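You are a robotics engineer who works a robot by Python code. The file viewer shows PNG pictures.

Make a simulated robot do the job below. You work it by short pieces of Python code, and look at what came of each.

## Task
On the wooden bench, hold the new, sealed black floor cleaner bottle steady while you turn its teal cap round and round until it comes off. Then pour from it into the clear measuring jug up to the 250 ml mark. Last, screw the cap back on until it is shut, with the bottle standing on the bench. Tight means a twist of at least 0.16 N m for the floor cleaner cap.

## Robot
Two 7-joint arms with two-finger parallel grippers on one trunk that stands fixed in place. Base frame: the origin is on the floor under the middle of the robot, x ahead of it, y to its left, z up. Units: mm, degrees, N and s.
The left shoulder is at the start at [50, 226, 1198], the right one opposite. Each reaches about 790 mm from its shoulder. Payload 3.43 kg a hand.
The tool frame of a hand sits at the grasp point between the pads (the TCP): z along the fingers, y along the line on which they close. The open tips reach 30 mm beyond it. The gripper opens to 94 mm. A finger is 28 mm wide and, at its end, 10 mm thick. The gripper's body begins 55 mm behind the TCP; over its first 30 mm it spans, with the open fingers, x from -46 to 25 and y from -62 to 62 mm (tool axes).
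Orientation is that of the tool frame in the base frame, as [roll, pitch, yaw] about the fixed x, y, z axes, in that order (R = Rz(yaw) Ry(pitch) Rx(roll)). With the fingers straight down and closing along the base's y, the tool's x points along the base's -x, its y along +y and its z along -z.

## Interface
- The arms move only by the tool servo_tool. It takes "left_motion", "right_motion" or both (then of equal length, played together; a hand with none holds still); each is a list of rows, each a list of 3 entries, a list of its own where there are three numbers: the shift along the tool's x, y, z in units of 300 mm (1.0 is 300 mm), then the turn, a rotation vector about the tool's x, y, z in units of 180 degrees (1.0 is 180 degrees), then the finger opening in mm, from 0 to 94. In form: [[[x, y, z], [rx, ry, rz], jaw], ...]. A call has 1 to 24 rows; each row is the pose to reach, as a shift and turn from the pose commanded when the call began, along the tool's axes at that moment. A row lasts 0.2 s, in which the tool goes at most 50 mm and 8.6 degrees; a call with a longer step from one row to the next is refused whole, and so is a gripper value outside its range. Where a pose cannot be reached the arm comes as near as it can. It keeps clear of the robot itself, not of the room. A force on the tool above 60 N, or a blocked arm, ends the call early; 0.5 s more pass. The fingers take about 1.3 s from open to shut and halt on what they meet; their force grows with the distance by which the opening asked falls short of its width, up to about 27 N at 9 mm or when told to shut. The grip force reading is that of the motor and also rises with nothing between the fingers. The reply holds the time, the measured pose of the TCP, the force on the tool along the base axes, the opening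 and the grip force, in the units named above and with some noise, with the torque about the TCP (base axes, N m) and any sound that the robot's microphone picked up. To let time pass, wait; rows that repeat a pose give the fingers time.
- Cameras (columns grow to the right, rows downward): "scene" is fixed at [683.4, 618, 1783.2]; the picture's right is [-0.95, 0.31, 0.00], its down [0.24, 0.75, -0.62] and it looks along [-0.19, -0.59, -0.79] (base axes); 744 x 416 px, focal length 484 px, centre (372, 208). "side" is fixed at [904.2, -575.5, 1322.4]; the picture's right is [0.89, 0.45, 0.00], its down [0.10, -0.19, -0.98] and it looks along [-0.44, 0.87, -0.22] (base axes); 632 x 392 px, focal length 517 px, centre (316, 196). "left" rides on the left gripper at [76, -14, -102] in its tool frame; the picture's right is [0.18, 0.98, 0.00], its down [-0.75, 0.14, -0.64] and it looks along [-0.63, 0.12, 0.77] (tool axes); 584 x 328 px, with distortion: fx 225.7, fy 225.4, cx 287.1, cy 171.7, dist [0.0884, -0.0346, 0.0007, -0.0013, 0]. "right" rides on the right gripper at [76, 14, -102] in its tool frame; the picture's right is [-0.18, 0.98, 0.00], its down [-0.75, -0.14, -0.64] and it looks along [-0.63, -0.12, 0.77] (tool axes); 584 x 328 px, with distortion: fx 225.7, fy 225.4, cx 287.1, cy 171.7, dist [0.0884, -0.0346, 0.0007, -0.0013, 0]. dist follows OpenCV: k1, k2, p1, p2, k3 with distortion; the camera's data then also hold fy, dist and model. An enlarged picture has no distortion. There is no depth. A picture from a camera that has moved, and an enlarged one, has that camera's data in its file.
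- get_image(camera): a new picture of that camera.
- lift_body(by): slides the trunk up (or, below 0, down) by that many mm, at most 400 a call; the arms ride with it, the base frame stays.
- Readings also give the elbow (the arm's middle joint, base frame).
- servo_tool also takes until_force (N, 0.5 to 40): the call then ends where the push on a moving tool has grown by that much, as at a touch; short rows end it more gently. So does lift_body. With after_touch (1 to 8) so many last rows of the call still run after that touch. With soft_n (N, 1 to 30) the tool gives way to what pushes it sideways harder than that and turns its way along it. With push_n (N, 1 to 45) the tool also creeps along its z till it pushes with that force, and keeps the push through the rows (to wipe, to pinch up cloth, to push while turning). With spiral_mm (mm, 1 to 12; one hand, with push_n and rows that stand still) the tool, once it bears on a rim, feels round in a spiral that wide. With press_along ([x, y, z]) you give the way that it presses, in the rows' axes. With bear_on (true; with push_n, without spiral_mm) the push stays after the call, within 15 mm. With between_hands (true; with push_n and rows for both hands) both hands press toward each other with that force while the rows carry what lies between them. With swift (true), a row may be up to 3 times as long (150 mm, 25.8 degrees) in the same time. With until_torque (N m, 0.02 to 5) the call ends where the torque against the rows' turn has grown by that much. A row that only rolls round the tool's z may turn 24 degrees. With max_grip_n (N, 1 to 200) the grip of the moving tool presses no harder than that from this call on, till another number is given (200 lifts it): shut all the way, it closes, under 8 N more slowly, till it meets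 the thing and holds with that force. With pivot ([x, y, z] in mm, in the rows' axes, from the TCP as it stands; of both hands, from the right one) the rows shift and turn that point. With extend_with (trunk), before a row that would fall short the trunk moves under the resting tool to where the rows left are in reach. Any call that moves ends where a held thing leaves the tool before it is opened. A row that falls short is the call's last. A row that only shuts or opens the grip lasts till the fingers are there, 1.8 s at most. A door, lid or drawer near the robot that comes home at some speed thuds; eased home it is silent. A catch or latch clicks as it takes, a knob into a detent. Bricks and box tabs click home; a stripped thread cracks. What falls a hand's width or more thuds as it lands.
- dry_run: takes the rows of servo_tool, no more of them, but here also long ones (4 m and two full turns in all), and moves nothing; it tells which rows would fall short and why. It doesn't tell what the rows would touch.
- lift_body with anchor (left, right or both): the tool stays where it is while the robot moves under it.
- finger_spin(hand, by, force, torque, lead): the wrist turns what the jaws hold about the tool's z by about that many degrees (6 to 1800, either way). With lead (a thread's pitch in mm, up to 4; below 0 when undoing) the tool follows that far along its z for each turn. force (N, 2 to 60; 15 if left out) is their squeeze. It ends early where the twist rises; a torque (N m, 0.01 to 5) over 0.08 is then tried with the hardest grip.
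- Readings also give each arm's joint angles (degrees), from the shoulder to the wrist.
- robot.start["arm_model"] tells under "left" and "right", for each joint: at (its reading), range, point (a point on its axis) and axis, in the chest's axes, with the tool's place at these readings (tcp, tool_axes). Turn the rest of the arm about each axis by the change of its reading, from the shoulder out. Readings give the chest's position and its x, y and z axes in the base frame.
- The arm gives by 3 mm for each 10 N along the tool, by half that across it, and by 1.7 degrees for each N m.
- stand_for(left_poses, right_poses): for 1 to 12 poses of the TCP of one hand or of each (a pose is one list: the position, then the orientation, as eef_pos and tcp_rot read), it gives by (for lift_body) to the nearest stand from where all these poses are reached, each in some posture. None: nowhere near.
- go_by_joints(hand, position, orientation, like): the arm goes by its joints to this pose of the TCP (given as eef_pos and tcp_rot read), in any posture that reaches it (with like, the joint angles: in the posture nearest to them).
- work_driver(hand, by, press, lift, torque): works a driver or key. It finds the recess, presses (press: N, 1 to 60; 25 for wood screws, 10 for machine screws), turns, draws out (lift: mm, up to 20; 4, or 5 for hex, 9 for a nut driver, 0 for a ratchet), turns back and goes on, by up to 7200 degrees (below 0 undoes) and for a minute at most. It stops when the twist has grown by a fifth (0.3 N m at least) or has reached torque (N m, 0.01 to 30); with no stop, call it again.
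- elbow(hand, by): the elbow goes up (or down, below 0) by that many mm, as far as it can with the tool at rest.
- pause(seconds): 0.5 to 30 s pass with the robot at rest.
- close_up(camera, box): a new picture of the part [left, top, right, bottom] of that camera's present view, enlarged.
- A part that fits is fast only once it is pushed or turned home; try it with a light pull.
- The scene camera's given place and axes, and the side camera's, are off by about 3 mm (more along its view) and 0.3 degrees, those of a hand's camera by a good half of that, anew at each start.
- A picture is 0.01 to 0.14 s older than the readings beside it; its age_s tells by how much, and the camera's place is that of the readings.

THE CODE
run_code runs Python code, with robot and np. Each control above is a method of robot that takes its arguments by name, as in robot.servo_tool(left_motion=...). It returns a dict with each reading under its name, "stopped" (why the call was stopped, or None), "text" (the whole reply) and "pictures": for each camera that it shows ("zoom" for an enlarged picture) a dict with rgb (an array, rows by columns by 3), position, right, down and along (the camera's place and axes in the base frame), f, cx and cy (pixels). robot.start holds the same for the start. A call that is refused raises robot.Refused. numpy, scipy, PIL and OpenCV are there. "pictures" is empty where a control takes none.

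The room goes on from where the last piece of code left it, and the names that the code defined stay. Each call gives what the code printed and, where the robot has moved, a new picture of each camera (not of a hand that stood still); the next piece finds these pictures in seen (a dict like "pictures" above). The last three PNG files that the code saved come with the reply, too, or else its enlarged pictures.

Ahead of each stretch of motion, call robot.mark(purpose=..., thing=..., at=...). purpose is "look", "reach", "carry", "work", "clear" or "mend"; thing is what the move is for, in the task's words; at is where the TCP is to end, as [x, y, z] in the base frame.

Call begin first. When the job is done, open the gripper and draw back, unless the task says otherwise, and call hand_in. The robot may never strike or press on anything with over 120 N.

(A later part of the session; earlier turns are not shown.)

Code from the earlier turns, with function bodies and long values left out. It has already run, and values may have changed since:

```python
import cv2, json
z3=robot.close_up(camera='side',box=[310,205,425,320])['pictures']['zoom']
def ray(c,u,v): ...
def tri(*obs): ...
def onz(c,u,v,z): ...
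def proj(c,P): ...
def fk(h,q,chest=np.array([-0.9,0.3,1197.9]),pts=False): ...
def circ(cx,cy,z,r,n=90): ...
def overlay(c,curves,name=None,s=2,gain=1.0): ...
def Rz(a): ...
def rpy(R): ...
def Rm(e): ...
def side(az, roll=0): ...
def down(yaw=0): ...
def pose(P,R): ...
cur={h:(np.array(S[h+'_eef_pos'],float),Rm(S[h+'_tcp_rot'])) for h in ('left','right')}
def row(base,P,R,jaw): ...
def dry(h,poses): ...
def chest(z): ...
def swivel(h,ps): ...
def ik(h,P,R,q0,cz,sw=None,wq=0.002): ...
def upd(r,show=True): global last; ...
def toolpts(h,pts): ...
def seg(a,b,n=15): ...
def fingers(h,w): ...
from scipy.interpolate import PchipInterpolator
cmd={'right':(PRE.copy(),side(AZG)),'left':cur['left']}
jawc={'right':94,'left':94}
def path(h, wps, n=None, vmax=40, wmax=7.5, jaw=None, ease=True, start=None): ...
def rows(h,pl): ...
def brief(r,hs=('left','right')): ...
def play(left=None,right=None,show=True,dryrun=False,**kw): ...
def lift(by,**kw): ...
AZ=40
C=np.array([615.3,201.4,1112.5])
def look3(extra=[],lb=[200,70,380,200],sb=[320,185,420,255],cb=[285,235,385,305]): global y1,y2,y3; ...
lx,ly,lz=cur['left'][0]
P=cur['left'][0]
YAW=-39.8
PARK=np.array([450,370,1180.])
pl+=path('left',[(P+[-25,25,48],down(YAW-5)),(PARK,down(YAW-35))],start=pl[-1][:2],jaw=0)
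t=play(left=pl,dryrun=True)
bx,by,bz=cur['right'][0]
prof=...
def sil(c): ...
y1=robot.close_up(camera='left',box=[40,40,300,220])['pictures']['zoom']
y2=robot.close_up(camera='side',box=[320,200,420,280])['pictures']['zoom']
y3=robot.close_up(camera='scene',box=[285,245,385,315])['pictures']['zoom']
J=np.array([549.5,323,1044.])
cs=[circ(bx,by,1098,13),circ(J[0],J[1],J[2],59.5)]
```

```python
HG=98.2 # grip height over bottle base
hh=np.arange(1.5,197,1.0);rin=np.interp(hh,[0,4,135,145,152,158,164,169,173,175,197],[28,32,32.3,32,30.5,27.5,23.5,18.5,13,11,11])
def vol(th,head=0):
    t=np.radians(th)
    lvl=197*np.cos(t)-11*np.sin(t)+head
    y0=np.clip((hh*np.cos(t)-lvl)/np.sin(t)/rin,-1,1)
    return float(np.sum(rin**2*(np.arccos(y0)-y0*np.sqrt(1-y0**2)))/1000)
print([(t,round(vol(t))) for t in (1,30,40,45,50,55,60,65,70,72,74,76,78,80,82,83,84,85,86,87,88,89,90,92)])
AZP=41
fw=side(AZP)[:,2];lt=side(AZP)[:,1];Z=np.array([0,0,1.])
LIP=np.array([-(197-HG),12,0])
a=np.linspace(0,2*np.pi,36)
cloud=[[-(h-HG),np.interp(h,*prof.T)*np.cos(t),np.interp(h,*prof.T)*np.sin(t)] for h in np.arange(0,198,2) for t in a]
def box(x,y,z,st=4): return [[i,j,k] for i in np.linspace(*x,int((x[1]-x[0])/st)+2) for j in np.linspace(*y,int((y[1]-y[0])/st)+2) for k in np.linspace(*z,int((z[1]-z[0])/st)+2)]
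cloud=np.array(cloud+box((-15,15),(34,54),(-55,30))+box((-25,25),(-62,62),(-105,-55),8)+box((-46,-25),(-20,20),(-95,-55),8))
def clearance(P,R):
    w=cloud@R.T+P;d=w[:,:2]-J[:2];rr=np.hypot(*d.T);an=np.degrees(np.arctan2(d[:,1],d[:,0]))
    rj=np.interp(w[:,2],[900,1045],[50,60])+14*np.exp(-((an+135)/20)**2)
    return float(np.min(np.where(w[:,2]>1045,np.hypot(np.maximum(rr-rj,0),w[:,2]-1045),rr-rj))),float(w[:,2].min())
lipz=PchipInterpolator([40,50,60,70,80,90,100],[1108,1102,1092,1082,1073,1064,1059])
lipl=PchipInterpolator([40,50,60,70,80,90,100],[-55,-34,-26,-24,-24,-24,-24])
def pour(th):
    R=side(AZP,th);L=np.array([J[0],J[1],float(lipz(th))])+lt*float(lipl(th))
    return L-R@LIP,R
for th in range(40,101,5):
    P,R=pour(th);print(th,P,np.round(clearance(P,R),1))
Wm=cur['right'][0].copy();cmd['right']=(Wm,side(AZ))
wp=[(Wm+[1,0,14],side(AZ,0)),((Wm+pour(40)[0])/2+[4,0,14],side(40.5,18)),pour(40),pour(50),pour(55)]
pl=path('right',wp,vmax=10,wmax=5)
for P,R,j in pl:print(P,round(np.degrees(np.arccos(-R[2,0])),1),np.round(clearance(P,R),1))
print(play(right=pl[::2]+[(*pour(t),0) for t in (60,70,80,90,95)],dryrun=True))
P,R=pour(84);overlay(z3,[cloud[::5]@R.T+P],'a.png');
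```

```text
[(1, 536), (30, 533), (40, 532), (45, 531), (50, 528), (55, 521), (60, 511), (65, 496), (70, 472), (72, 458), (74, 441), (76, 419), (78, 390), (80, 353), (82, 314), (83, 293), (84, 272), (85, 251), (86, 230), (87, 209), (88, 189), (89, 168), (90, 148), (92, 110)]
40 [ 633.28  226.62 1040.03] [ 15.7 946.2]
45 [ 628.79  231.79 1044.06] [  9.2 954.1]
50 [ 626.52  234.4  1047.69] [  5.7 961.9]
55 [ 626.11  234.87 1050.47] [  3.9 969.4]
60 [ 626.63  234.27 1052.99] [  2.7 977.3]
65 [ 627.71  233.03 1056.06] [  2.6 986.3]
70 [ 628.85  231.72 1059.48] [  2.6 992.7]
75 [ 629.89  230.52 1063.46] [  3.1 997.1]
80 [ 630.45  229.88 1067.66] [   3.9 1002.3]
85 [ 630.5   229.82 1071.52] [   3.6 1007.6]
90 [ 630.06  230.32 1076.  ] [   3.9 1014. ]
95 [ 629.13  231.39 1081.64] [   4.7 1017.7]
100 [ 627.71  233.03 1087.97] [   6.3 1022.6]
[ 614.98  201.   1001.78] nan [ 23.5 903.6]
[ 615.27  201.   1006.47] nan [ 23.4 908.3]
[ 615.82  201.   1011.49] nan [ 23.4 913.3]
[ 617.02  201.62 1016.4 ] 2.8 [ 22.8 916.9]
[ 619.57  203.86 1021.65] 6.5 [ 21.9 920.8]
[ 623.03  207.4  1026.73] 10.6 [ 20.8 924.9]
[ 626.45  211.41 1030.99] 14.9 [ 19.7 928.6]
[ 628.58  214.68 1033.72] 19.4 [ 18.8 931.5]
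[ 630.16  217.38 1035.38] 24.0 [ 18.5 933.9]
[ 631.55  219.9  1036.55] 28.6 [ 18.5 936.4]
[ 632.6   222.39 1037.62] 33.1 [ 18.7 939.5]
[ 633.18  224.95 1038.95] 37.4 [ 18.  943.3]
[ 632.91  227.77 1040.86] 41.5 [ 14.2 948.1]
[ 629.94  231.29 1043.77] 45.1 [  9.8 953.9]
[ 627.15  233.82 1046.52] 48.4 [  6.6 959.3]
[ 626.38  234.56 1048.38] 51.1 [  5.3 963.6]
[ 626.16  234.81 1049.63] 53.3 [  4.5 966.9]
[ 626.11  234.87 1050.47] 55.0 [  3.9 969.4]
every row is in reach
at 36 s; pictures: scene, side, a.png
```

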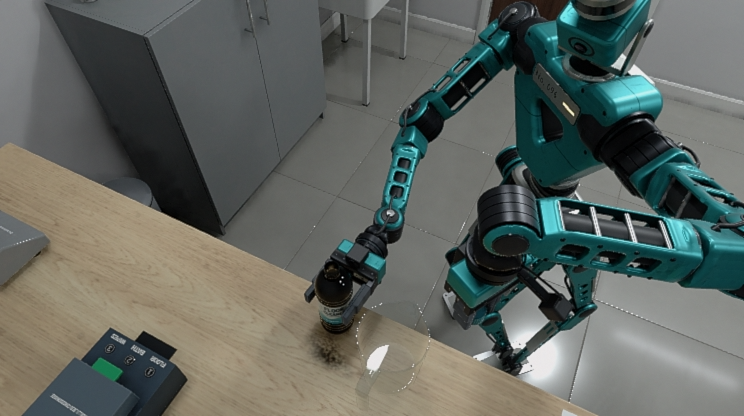

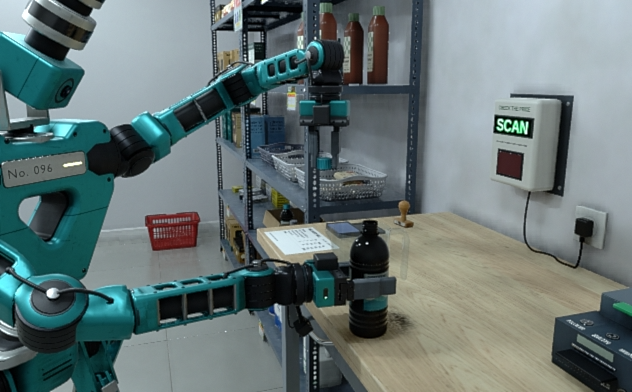

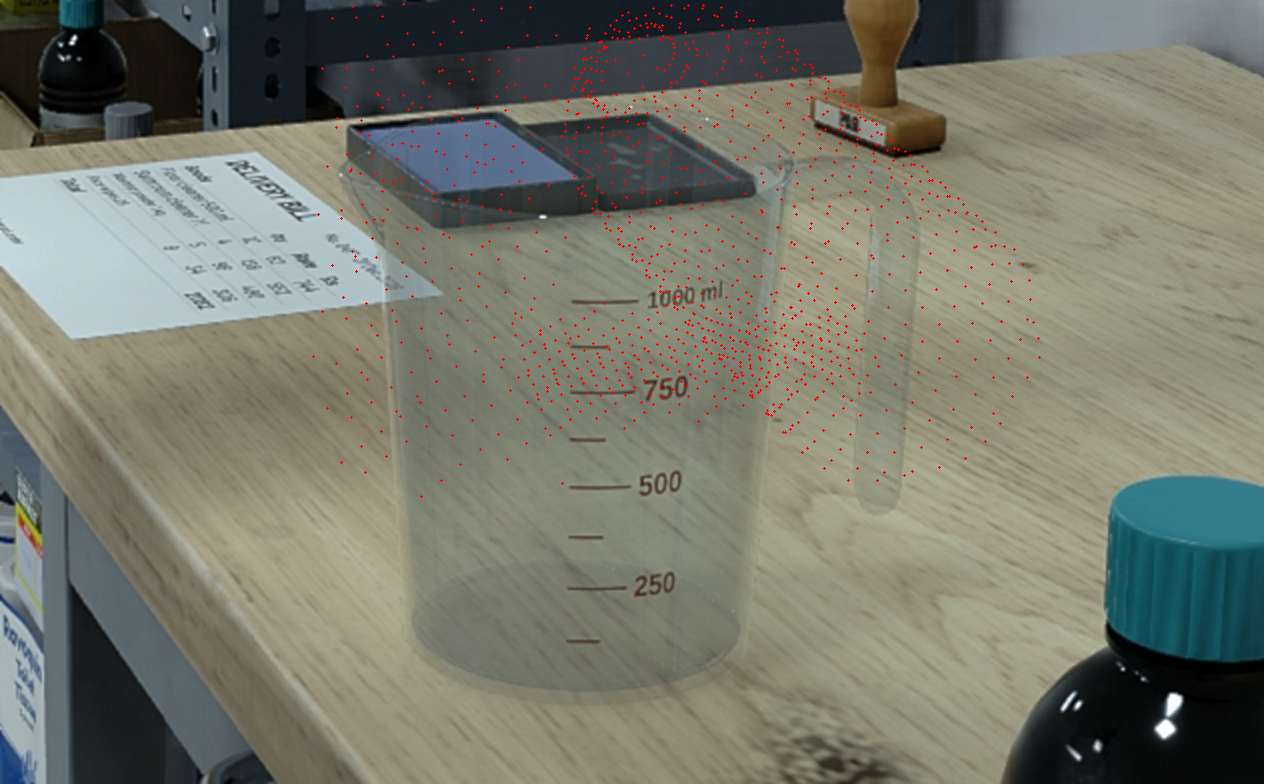

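```python
lipz=PchipInterpolator([40,50,60,70,80,90,100],np.array([1106,1101,1093,1083,1073,1064,1058])+9)
wp=[(Wm+[1,0,16],side(AZ,0)),((Wm+pour(40)[0])/2+[4,0,14],side(40.5,18)),pour(40),pour(50),pour(55)]
pl=path('right',wp,vmax=12,wmax=5.5)
print(len(pl),min(clearance(P,R)[0] for P,R,j in pl),[round(clearance(*pour(t))[0],1) for t in range(55,96,5)])
robot.mark(purpose='carry',thing='floor cleaner bottle',at=pour(55)[0].tolist())
r=play(right=pl)
print(pour(55)[0])
SB=[325,255,395,312]
def lookp():
    global y1,y2,y3
    y2=robot.close_up(camera='side',box=SB)['pictures']['zoom']
    y1=robot.close_up(camera='left',box=[270,60,440,200])['pictures']['zoom']
    y3=robot.close_up(camera='scene',box=[320,275,450,400])['pictures']['zoom']
    L=cur['right'][0]+cur['right'][1]@LIP
    cs=[seg(L,[L[0],L[1],903],30)]
    overlay(y1,cs,'a.png',s=1);overlay(y2,[],'b.png');overlay(y3,cs,'c.png',s=1)
    print('tilt',np.degrees(np.arccos(-cur['right'][1][2,0])),'lip',L,(L-J)@fw,(L-J)@lt)
lookp();empty=y2
```

```text
17 10.996421093239572 [11.0, 11.1, 11.2, 11.1, 11.3, 11.1, 11.3, 11.6, 12.4]
t 39.5 stopped None chest 1178.5 {"right joints allow a turn about the tool's z of": [130.0, -270.0]}
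  right [628.5, 236.8, 1055.6] x [0.533, -0.617, -0.579] z [0.756, 0.654, -0.001] F [0.3, 0.5, -4.0] T [0.08, 0.03, -0.02] w 69.9 g 26.8 q [78.0, -13.5, -97.2, 48.0, -31.1, -24.4, 62.7]
[ 626.11  234.87 1059.5 ]
tilt 54.6 lip [ 571.32  303.01 1103.05] 3.354207819577658 -29.399099293497816
at 39 s; pictures: scene, right, side, a.png, b.png, c.png
```

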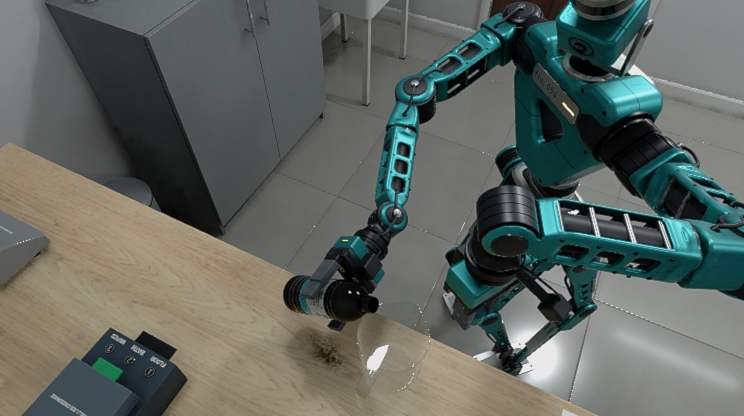

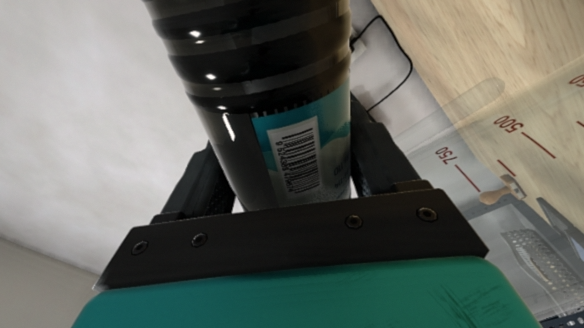

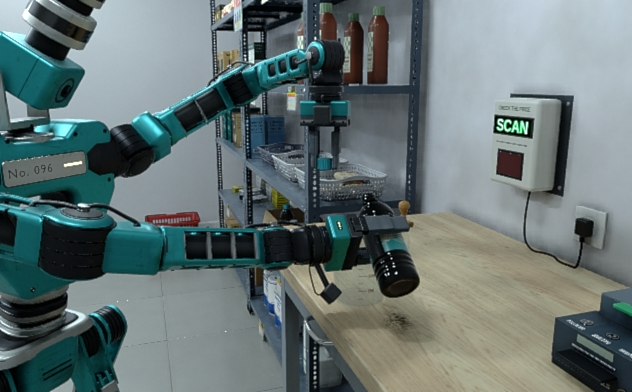

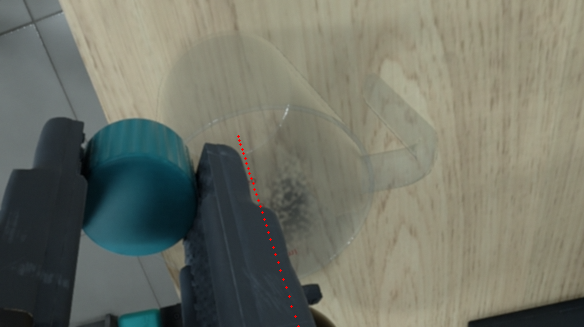

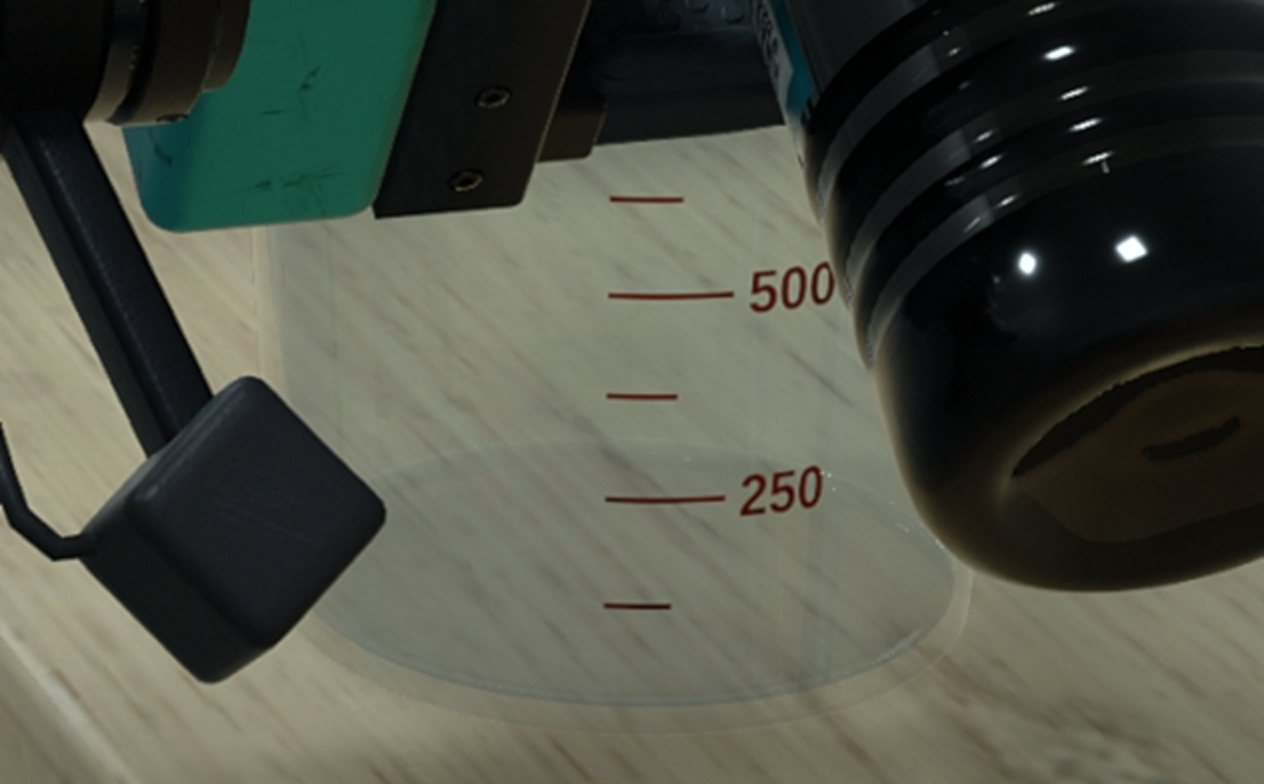

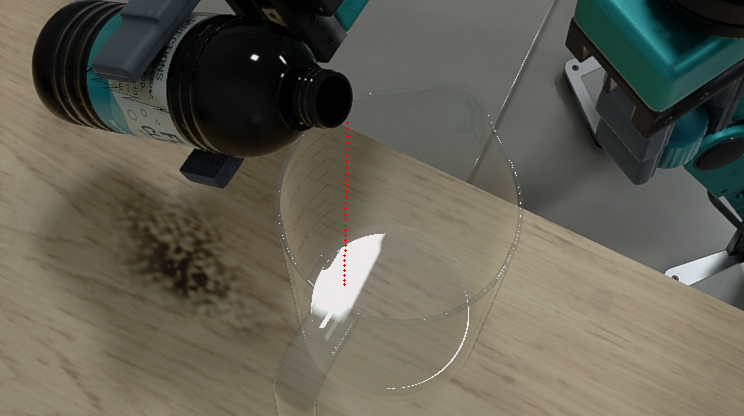

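```python
cmd['right']=(cur['right'][0].copy(),cmd['right'][1])
robot.mark(purpose='work',thing='floor cleaner bottle',at=pour(86)[0].tolist())
def tilt(ths,show=True): return play(right=[(*pour(t),0) for t in ths],show=show)
r=tilt([57,60,63,65.5,68,70,71.5,72.5,73])
lookp()
```

```text
t 41.4 stopped None chest 1178.5 {"right joints allow a turn about the tool's z of": [160.0, -90.0]}
  right [629.0, 230.3, 1072.1] x [0.625, -0.722, -0.297] z [0.755, 0.656, -0.005] F [0.9, -0.5, -4.6] T [0.1, 0.04, -0.07] w 69.9 g 27.3 q [84.2, -12.3, -104.7, 51.5, -25.2, -26.7, 49.4]
tilt 72.69999999999999 lip [ 564.85  304.26 1090.02] -0.7092262484522174 -24.21949377435315
at 42 s; pictures: scene, right, side, a.png, b.png, c.png
```

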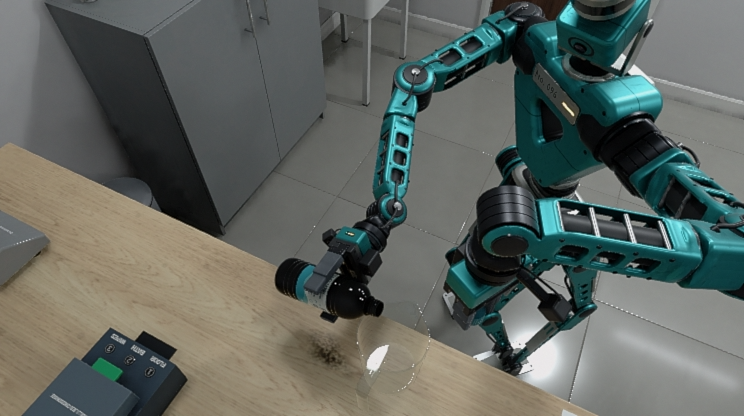

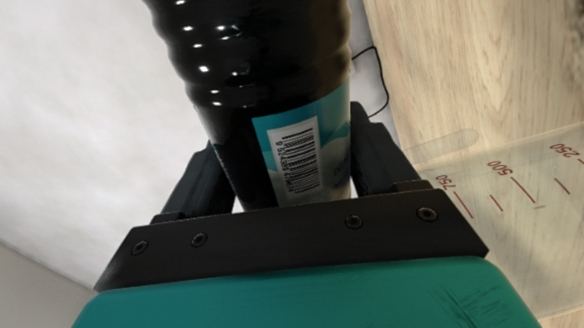

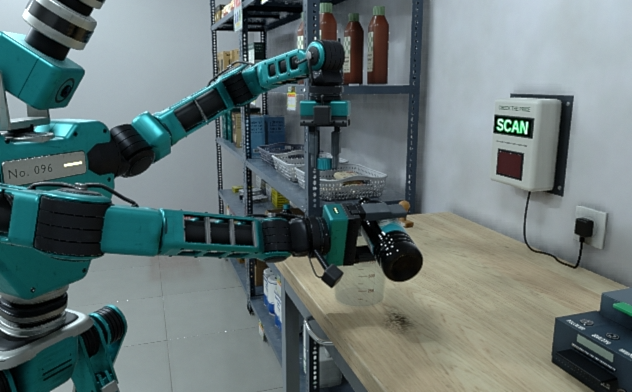

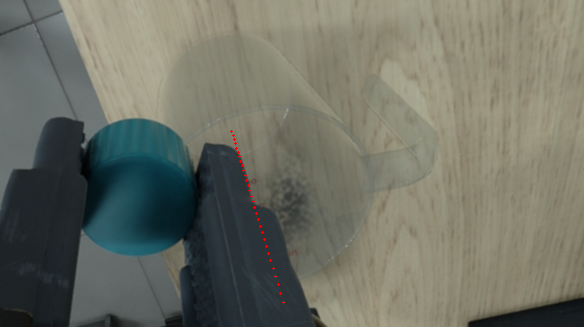

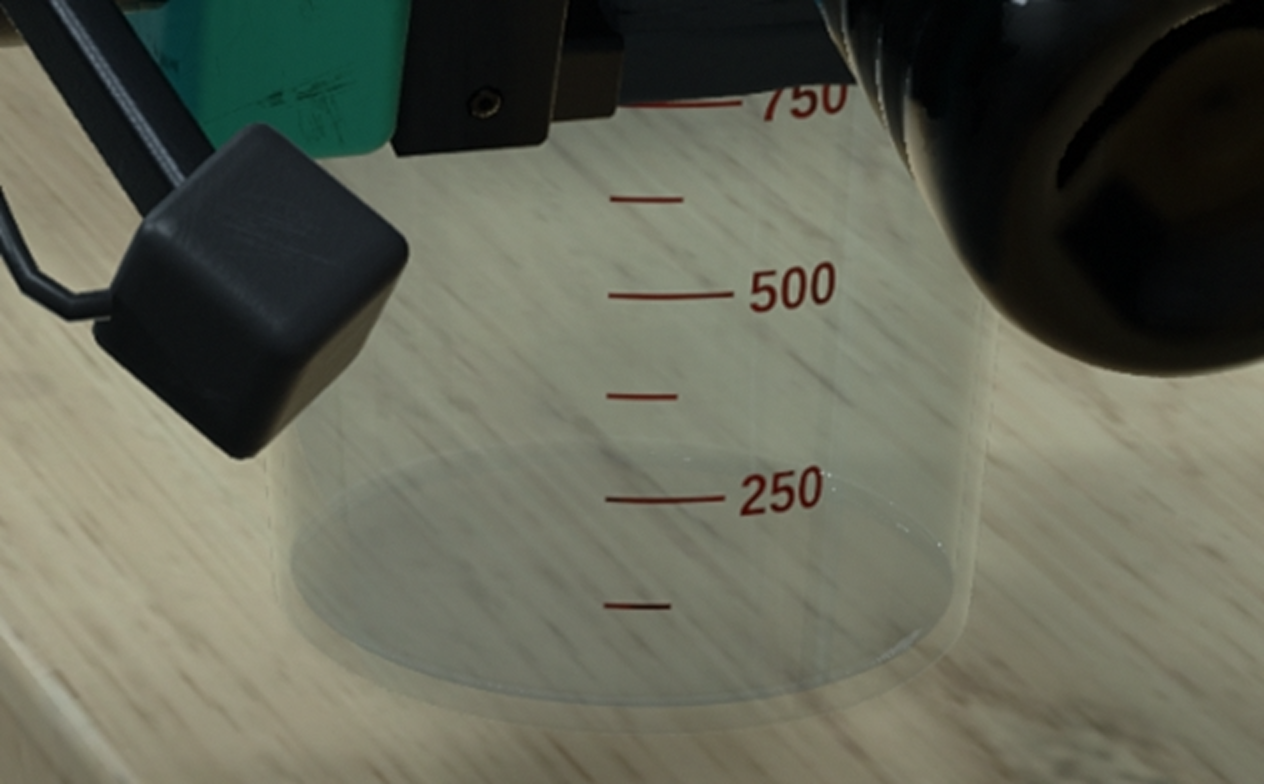

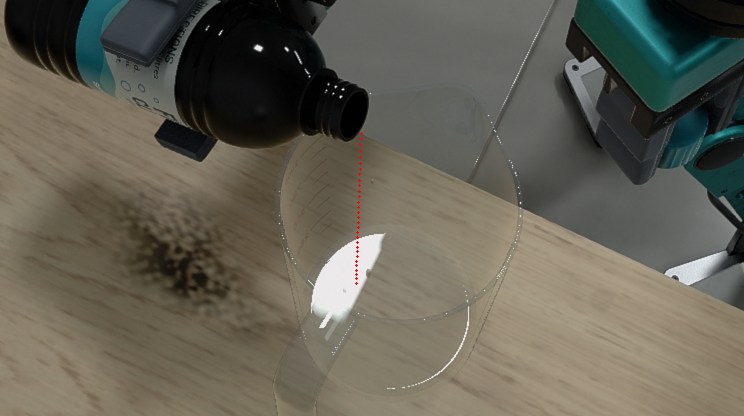

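```python
r=tilt([74,75,76,77,78,78.8,79.5,80.1,80.6,81])
lookp()
```

```text
t 45.0 stopped None chest 1178.5 {"right joints allow a turn about the tool's z of": [160.0, -80.0]}
  right [629.5, 229.5, 1078.3] x [0.645, -0.747, -0.158] z [0.757, 0.653, 0.0] F [-0.2, -0.2, -5.3] T [0.09, 0.04, 0.02] w 69.9 g 26.7 q [86.6, -12.5, -107.7, 51.9, -24.0, -27.5, 44.2]
tilt 80.9 lip [ 564.51  304.79 1082.08] -0.6175922173028174 -23.596293066148696
at 45 s; pictures: scene, right, side, a.png, b.png, c.png
```

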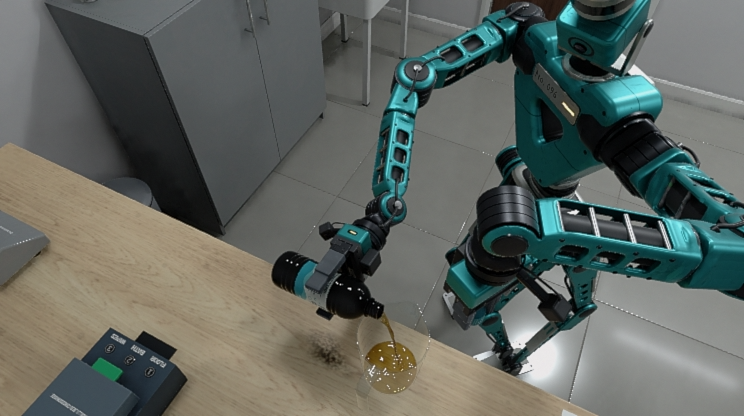

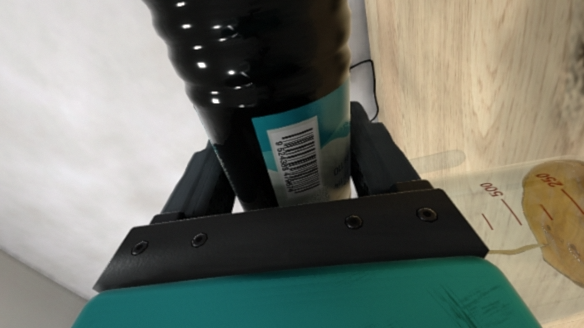

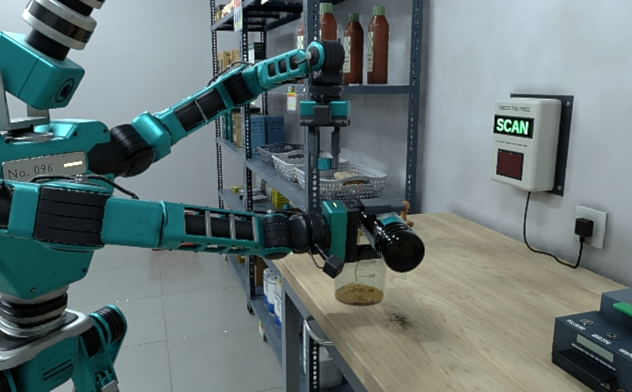

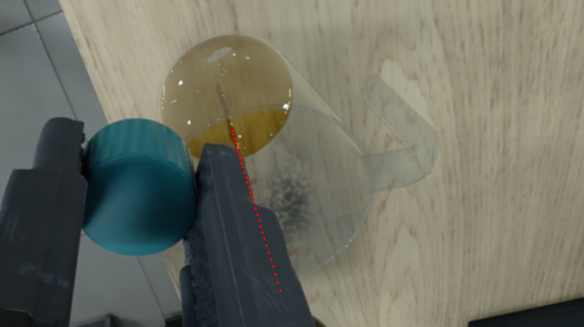

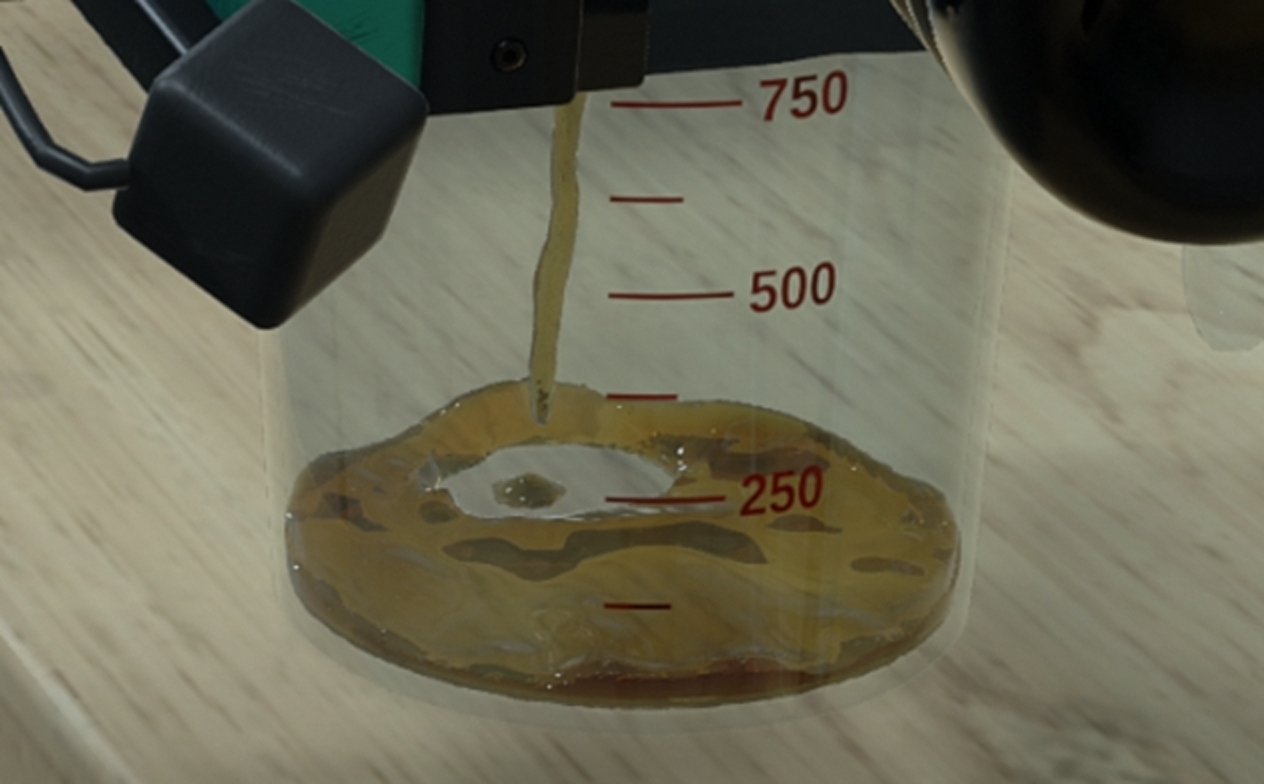

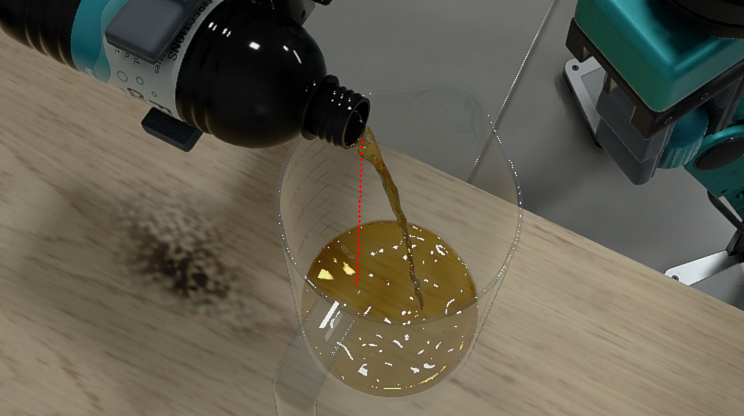

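```python
c=empty
fl=np.array([onz(c,u/2,v/2,902.5)[:2] for u,v in [(292,562),(953,577),(625,440),(640,705),(400,662),(880,657)]])
sol=np.linalg.lstsq(np.c_[2*fl,np.ones(len(fl))],(fl**2).sum(1),rcond=None)[0];JC=sol[:2];R0=np.sqrt(sol[2]+JC@JC)
def cone(c,u,v,far,dr=0):
    o,d=ray(c,u,v);k=(58-R0)/142;r0=R0+dr+k*(o[2]-902.5);e=o[:2]-JC
    A=d[:2]@d[:2]-(k*d[2])**2;B=2*(e@d[:2]-r0*k*d[2]);C_=e@e-r0*r0;D=B*B-4*A*C_
    if D<0:return np.nan
    return o[2]+d[2]*(-B+(1 if far else -1)*np.sqrt(D))/(2*A)
mz=[902.5]+[cone(c,320,v/2,False,1.8) for v in (606.5,500,397,296.5)];mv=[0,125,250,375,500]
print(JC,R0,mz)
def level(c):
    im=c['rgb'].astype(float);im=cv2.GaussianBlur(im,(0,0),1)
    m=(im[...,0]-im[...,2])/(im[...,0]+1)>0.33
    m&=im[...,1]>0.55*im[...,0]
    m=cv2.morphologyEx(m.astype(np.uint8),cv2.MORPH_OPEN,np.ones((5,21),np.uint8))
    zs=[]
    for u in list(range(180,300,6))+list(range(345,450,6)):
        vs=np.nonzero(m[80:,u])[0]
        if len(vs):zs.append(cone(c,u,vs[0]+80,True))
    z=np.nanmedian(zs);return round(float(np.interp(z,mz,mv)),1)
def lv():
    global y2
    y2=robot.close_up(camera='side',box=SB)['pictures']['zoom'];return level(y2)
print('prev',level(y2));v=lv();print('now',v)
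if v<135:
    r=tilt([81.5,82,82.5,83,83.4,83.8,84.2,84.5]);print(lv())
    for i in range(2):
        r=upd(robot.pause(seconds=0.8),False);print(r['clock'],r['right_mean force'],lv())
lookp()
```

```text
[546.86 327.13] 47.52531863791464 [902.5, np.float64(918.36390142666), np.float64(934.581167770514), np.float64(950.1185630704297), np.float64(965.141690031242)]
prev 54.9
now 72.1
t 51.2 stopped None chest 1181.5 {"right joints allow a turn about the tool's z of": [170.0, -80.0]}
  right [630.0, 228.8, 1081.0] x [0.651, -0.752, -0.103] z [0.755, 0.655, -0.005] F [-0.6, -0.3, -3.0] T [0.04, 0.03, -0.02] w 69.8 g 26.7 q [87.7, -12.8, -110.0, 52.0, -23.5, -27.8, 43.3]
107.5
52.2 [0.07, 0.01, -3.4] 125.0
53.3 [-0.22, 0.06, -3.62] 127.1
tilt 84.1 lip [ 563.83  303.89 1078.92] -1.7235076675814056 -23.82592633759002
at 54 s; pictures: scene, right, side, a.png, b.png, c.png
```

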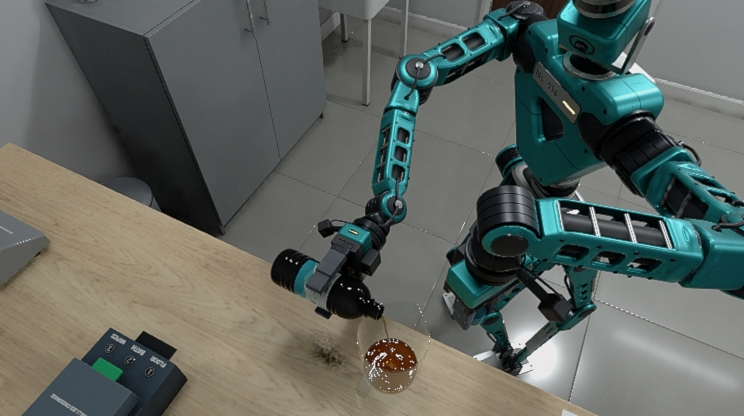

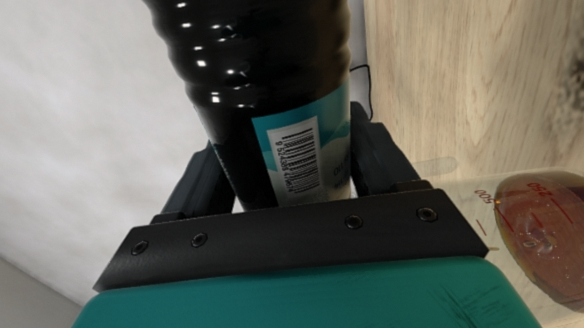

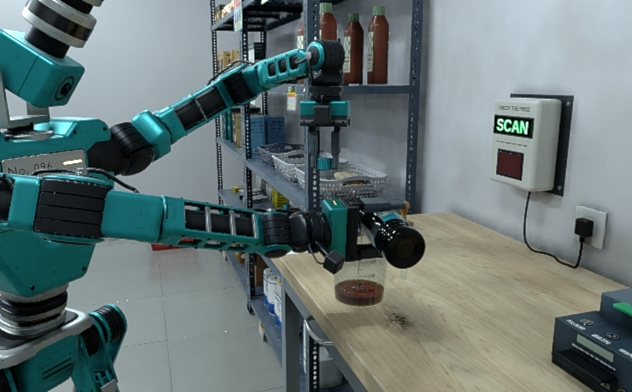

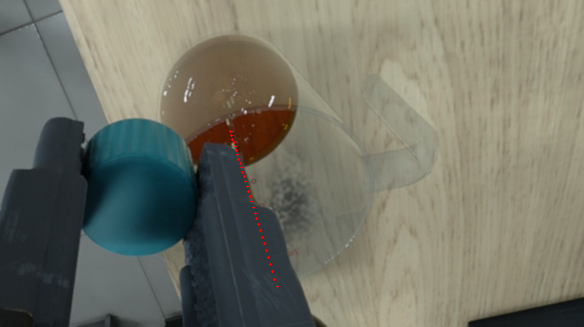

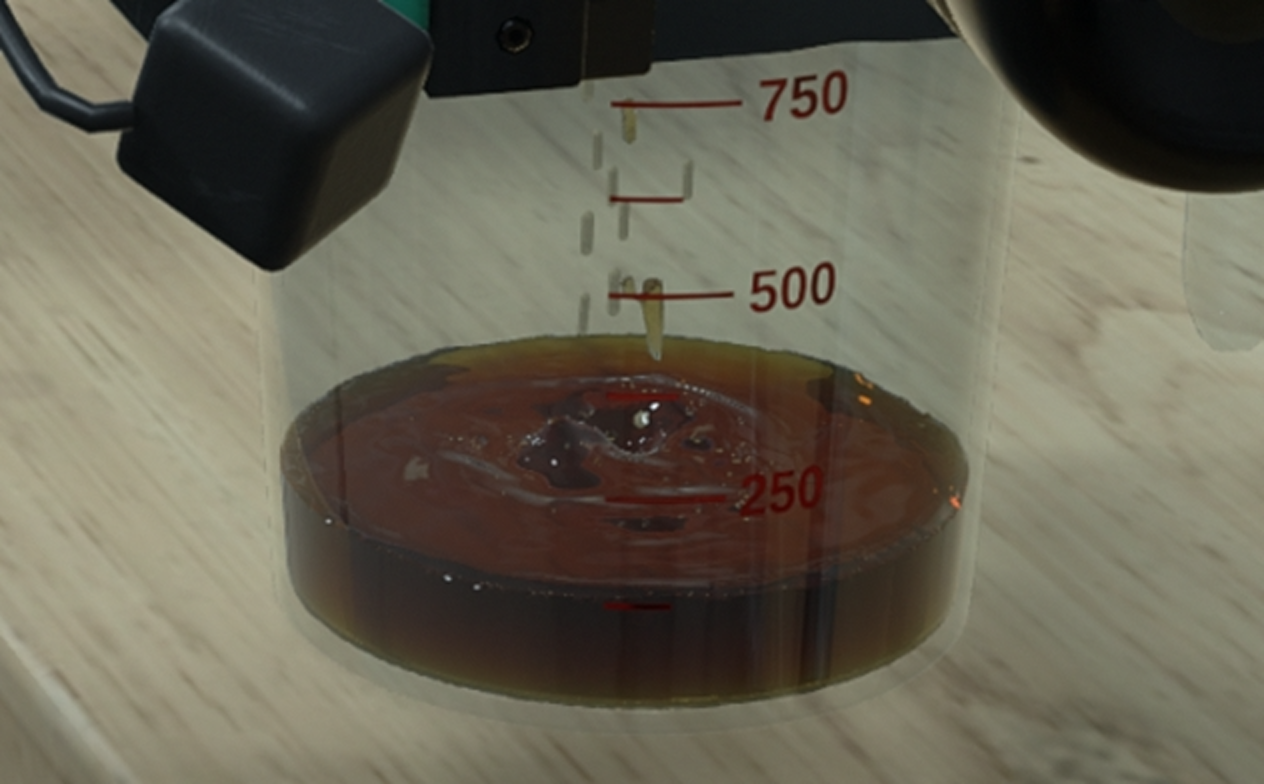

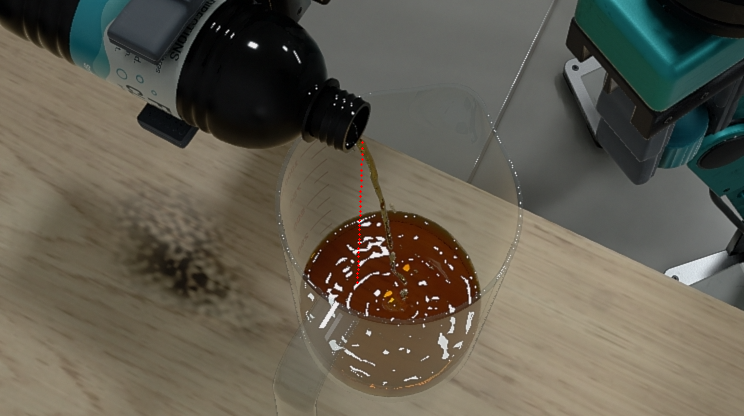

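```python
def level(c,dbg=False):
    im=cv2.GaussianBlur(c['rgb'].astype(float),(0,0),0.8)
    bg=np.median(im[70:100,380:470,2]);m=im[...,2]<0.72*bg
    m=cv2.morphologyEx(m.astype(np.uint8),cv2.MORPH_OPEN,np.ones((5,21),np.uint8))
    zs=[]
    for u in list(range(200,300,5))+list(range(345,372,5))+list(range(422,455,5)):
        vs=np.nonzero(m[100:,u])[0]
        if len(vs):zs.append(cone(c,u,vs[0]+100,True))
    z=np.nanmedian(zs);return round(float(np.interp(z,mz,mv)),1)
print('prev',level(y2),'now',lv())
r=tilt([85.1,85.7,86.2,86.7,87.2,87.6,88,88.3]);print(lv())
for i in range(2):
    r=upd(robot.pause(seconds=0.7),False);v=lv();print(r['clock'],r['right_mean force'],v)
    if v>243: r=tilt([86,83,80]);break
lookp();print(level(y2))
```

```text
prev 129.6 now 147.8
t 59.8 stopped None chest 1181.5 {"right joints allow a turn about the tool's z of": [170.0, -80.0]}
  right [628.9, 230.3, 1085.3] x [0.655, -0.756, -0.026] z [0.756, 0.655, -0.003] F [-0.2, -0.7, -4.1] T [0.01, 0.0, 0.05] w 69.8 g 26.5 q [88.8, -13.3, -111.4, 51.7, -22.8, -27.8, 40.5]
189.0
60.7 [0.1, -0.16, -2.74] 198.4
61.6 [-0.17, 0.38, -2.68] 205.7
tilt 88.39999999999999 lip [ 564.19  304.88 1076.06] -0.8075388665985462 -23.313830503614096
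208.1
at 62 s; pictures: scene, right, side, a.png, b.png, c.png
```

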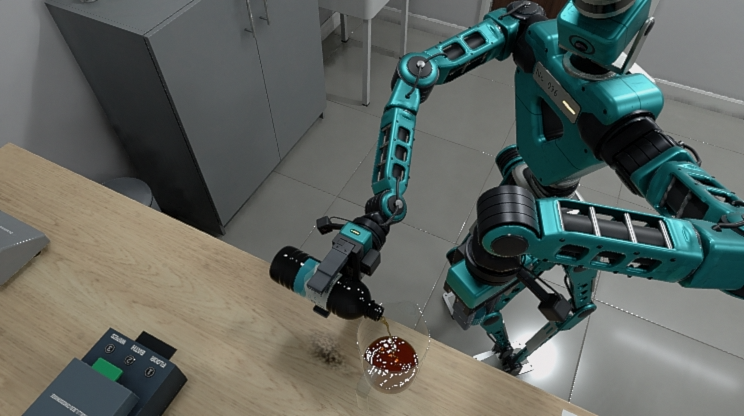

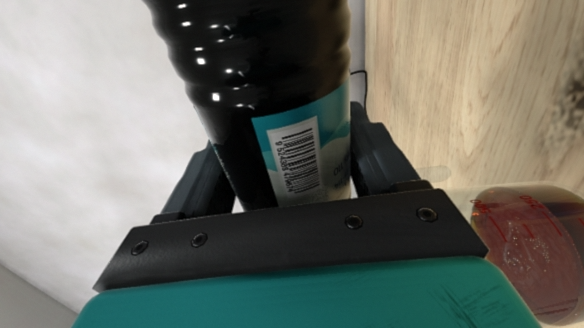

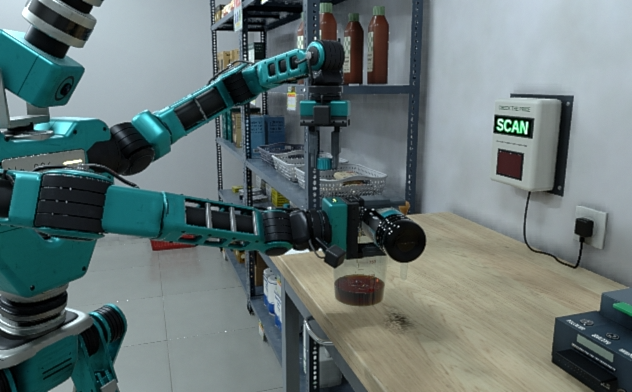

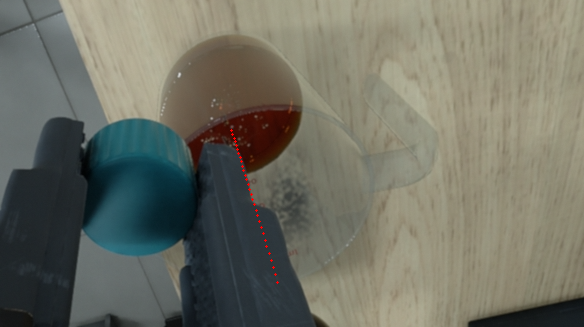

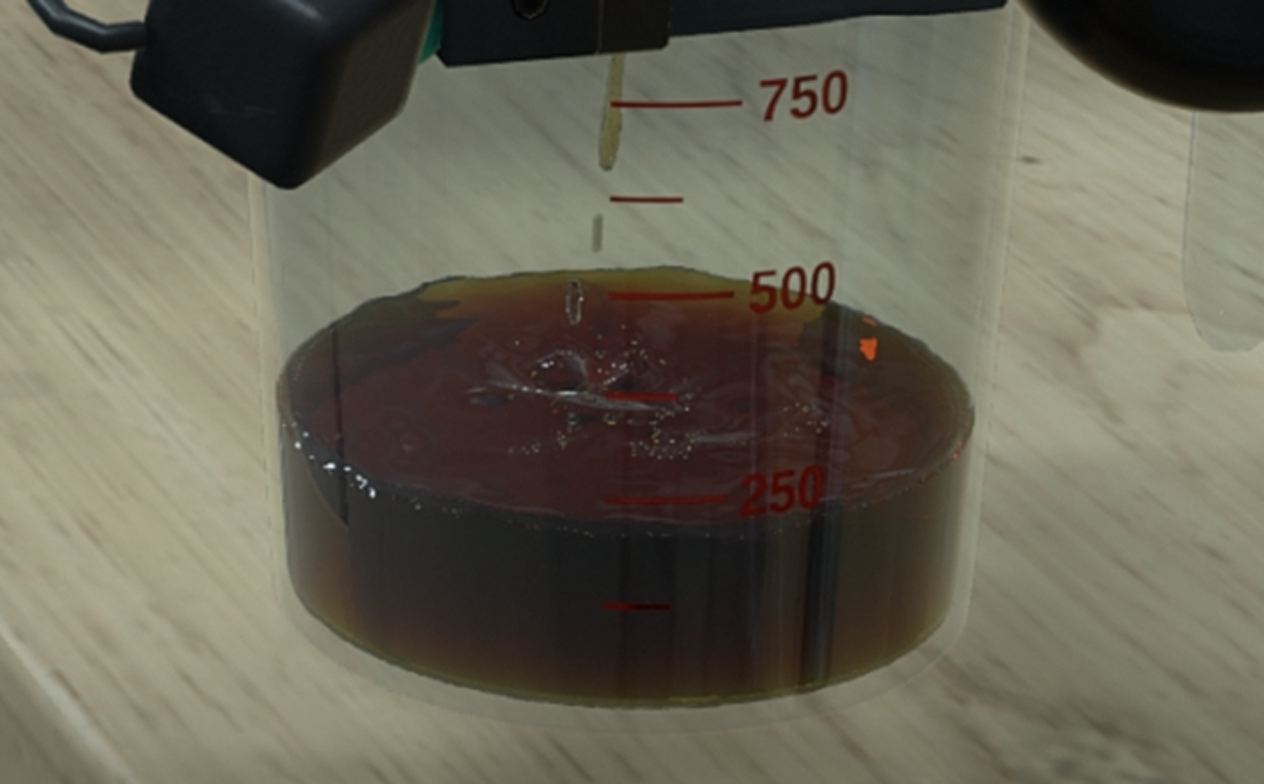

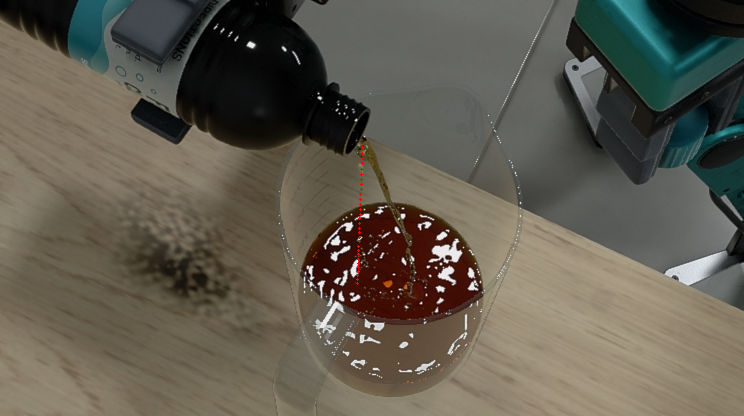

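```python
v=lv();print('now',v);th=88.3
if v<246:
    d=float(np.clip((250-v)/17,0.4,2.0));r=tilt([th+d/3,th+2*d/3,th+d],show=False);th+=d
    hist=[]
    for i in range(40):
        v=lv();hist.append(v)
        if v>=249 or (len(hist)>1 and np.mean(hist[-2:])>=246.5):break
        if i%12==11: th+=0.5;r=tilt([th],show=False)
        elif v<240: r=upd(robot.pause(seconds=0.5),False)
    print(th,hist)
r=tilt([th-3,th-6.5,th-10,th-13,th-15,th-16])
r=upd(robot.pause(seconds=1),False)
lookp();print(level(y2),r['right_mean force'])
```

```text
now 226.7
89.67058823529412 [234.2, 246.2, 243.6, 241.1, 235.3, 253.1]
t 70.7 stopped None chest 1181.5 {"right joints allow a turn about the tool's z of": [160.0, -90.0]}
  right [629.8, 229.4, 1073.8] x [0.627, -0.726, -0.282] z [0.756, 0.655, -0.005] F [-0.4, -0.1, -1.6] T [0.05, 0.06, 0.03] w 69.4 g 26.5 q [83.6, -12.3, -104.1, 50.9, -26.0, -26.3, 48.4]
tilt 73.69999999999999 lip [ 565.29  303.99 1090.31] -0.5536016603609207 -24.702787892455124
255.3 [0.15, -0.23, -2.0]
at 72 s; pictures: scene, right, side, a.png, b.png, c.png
```

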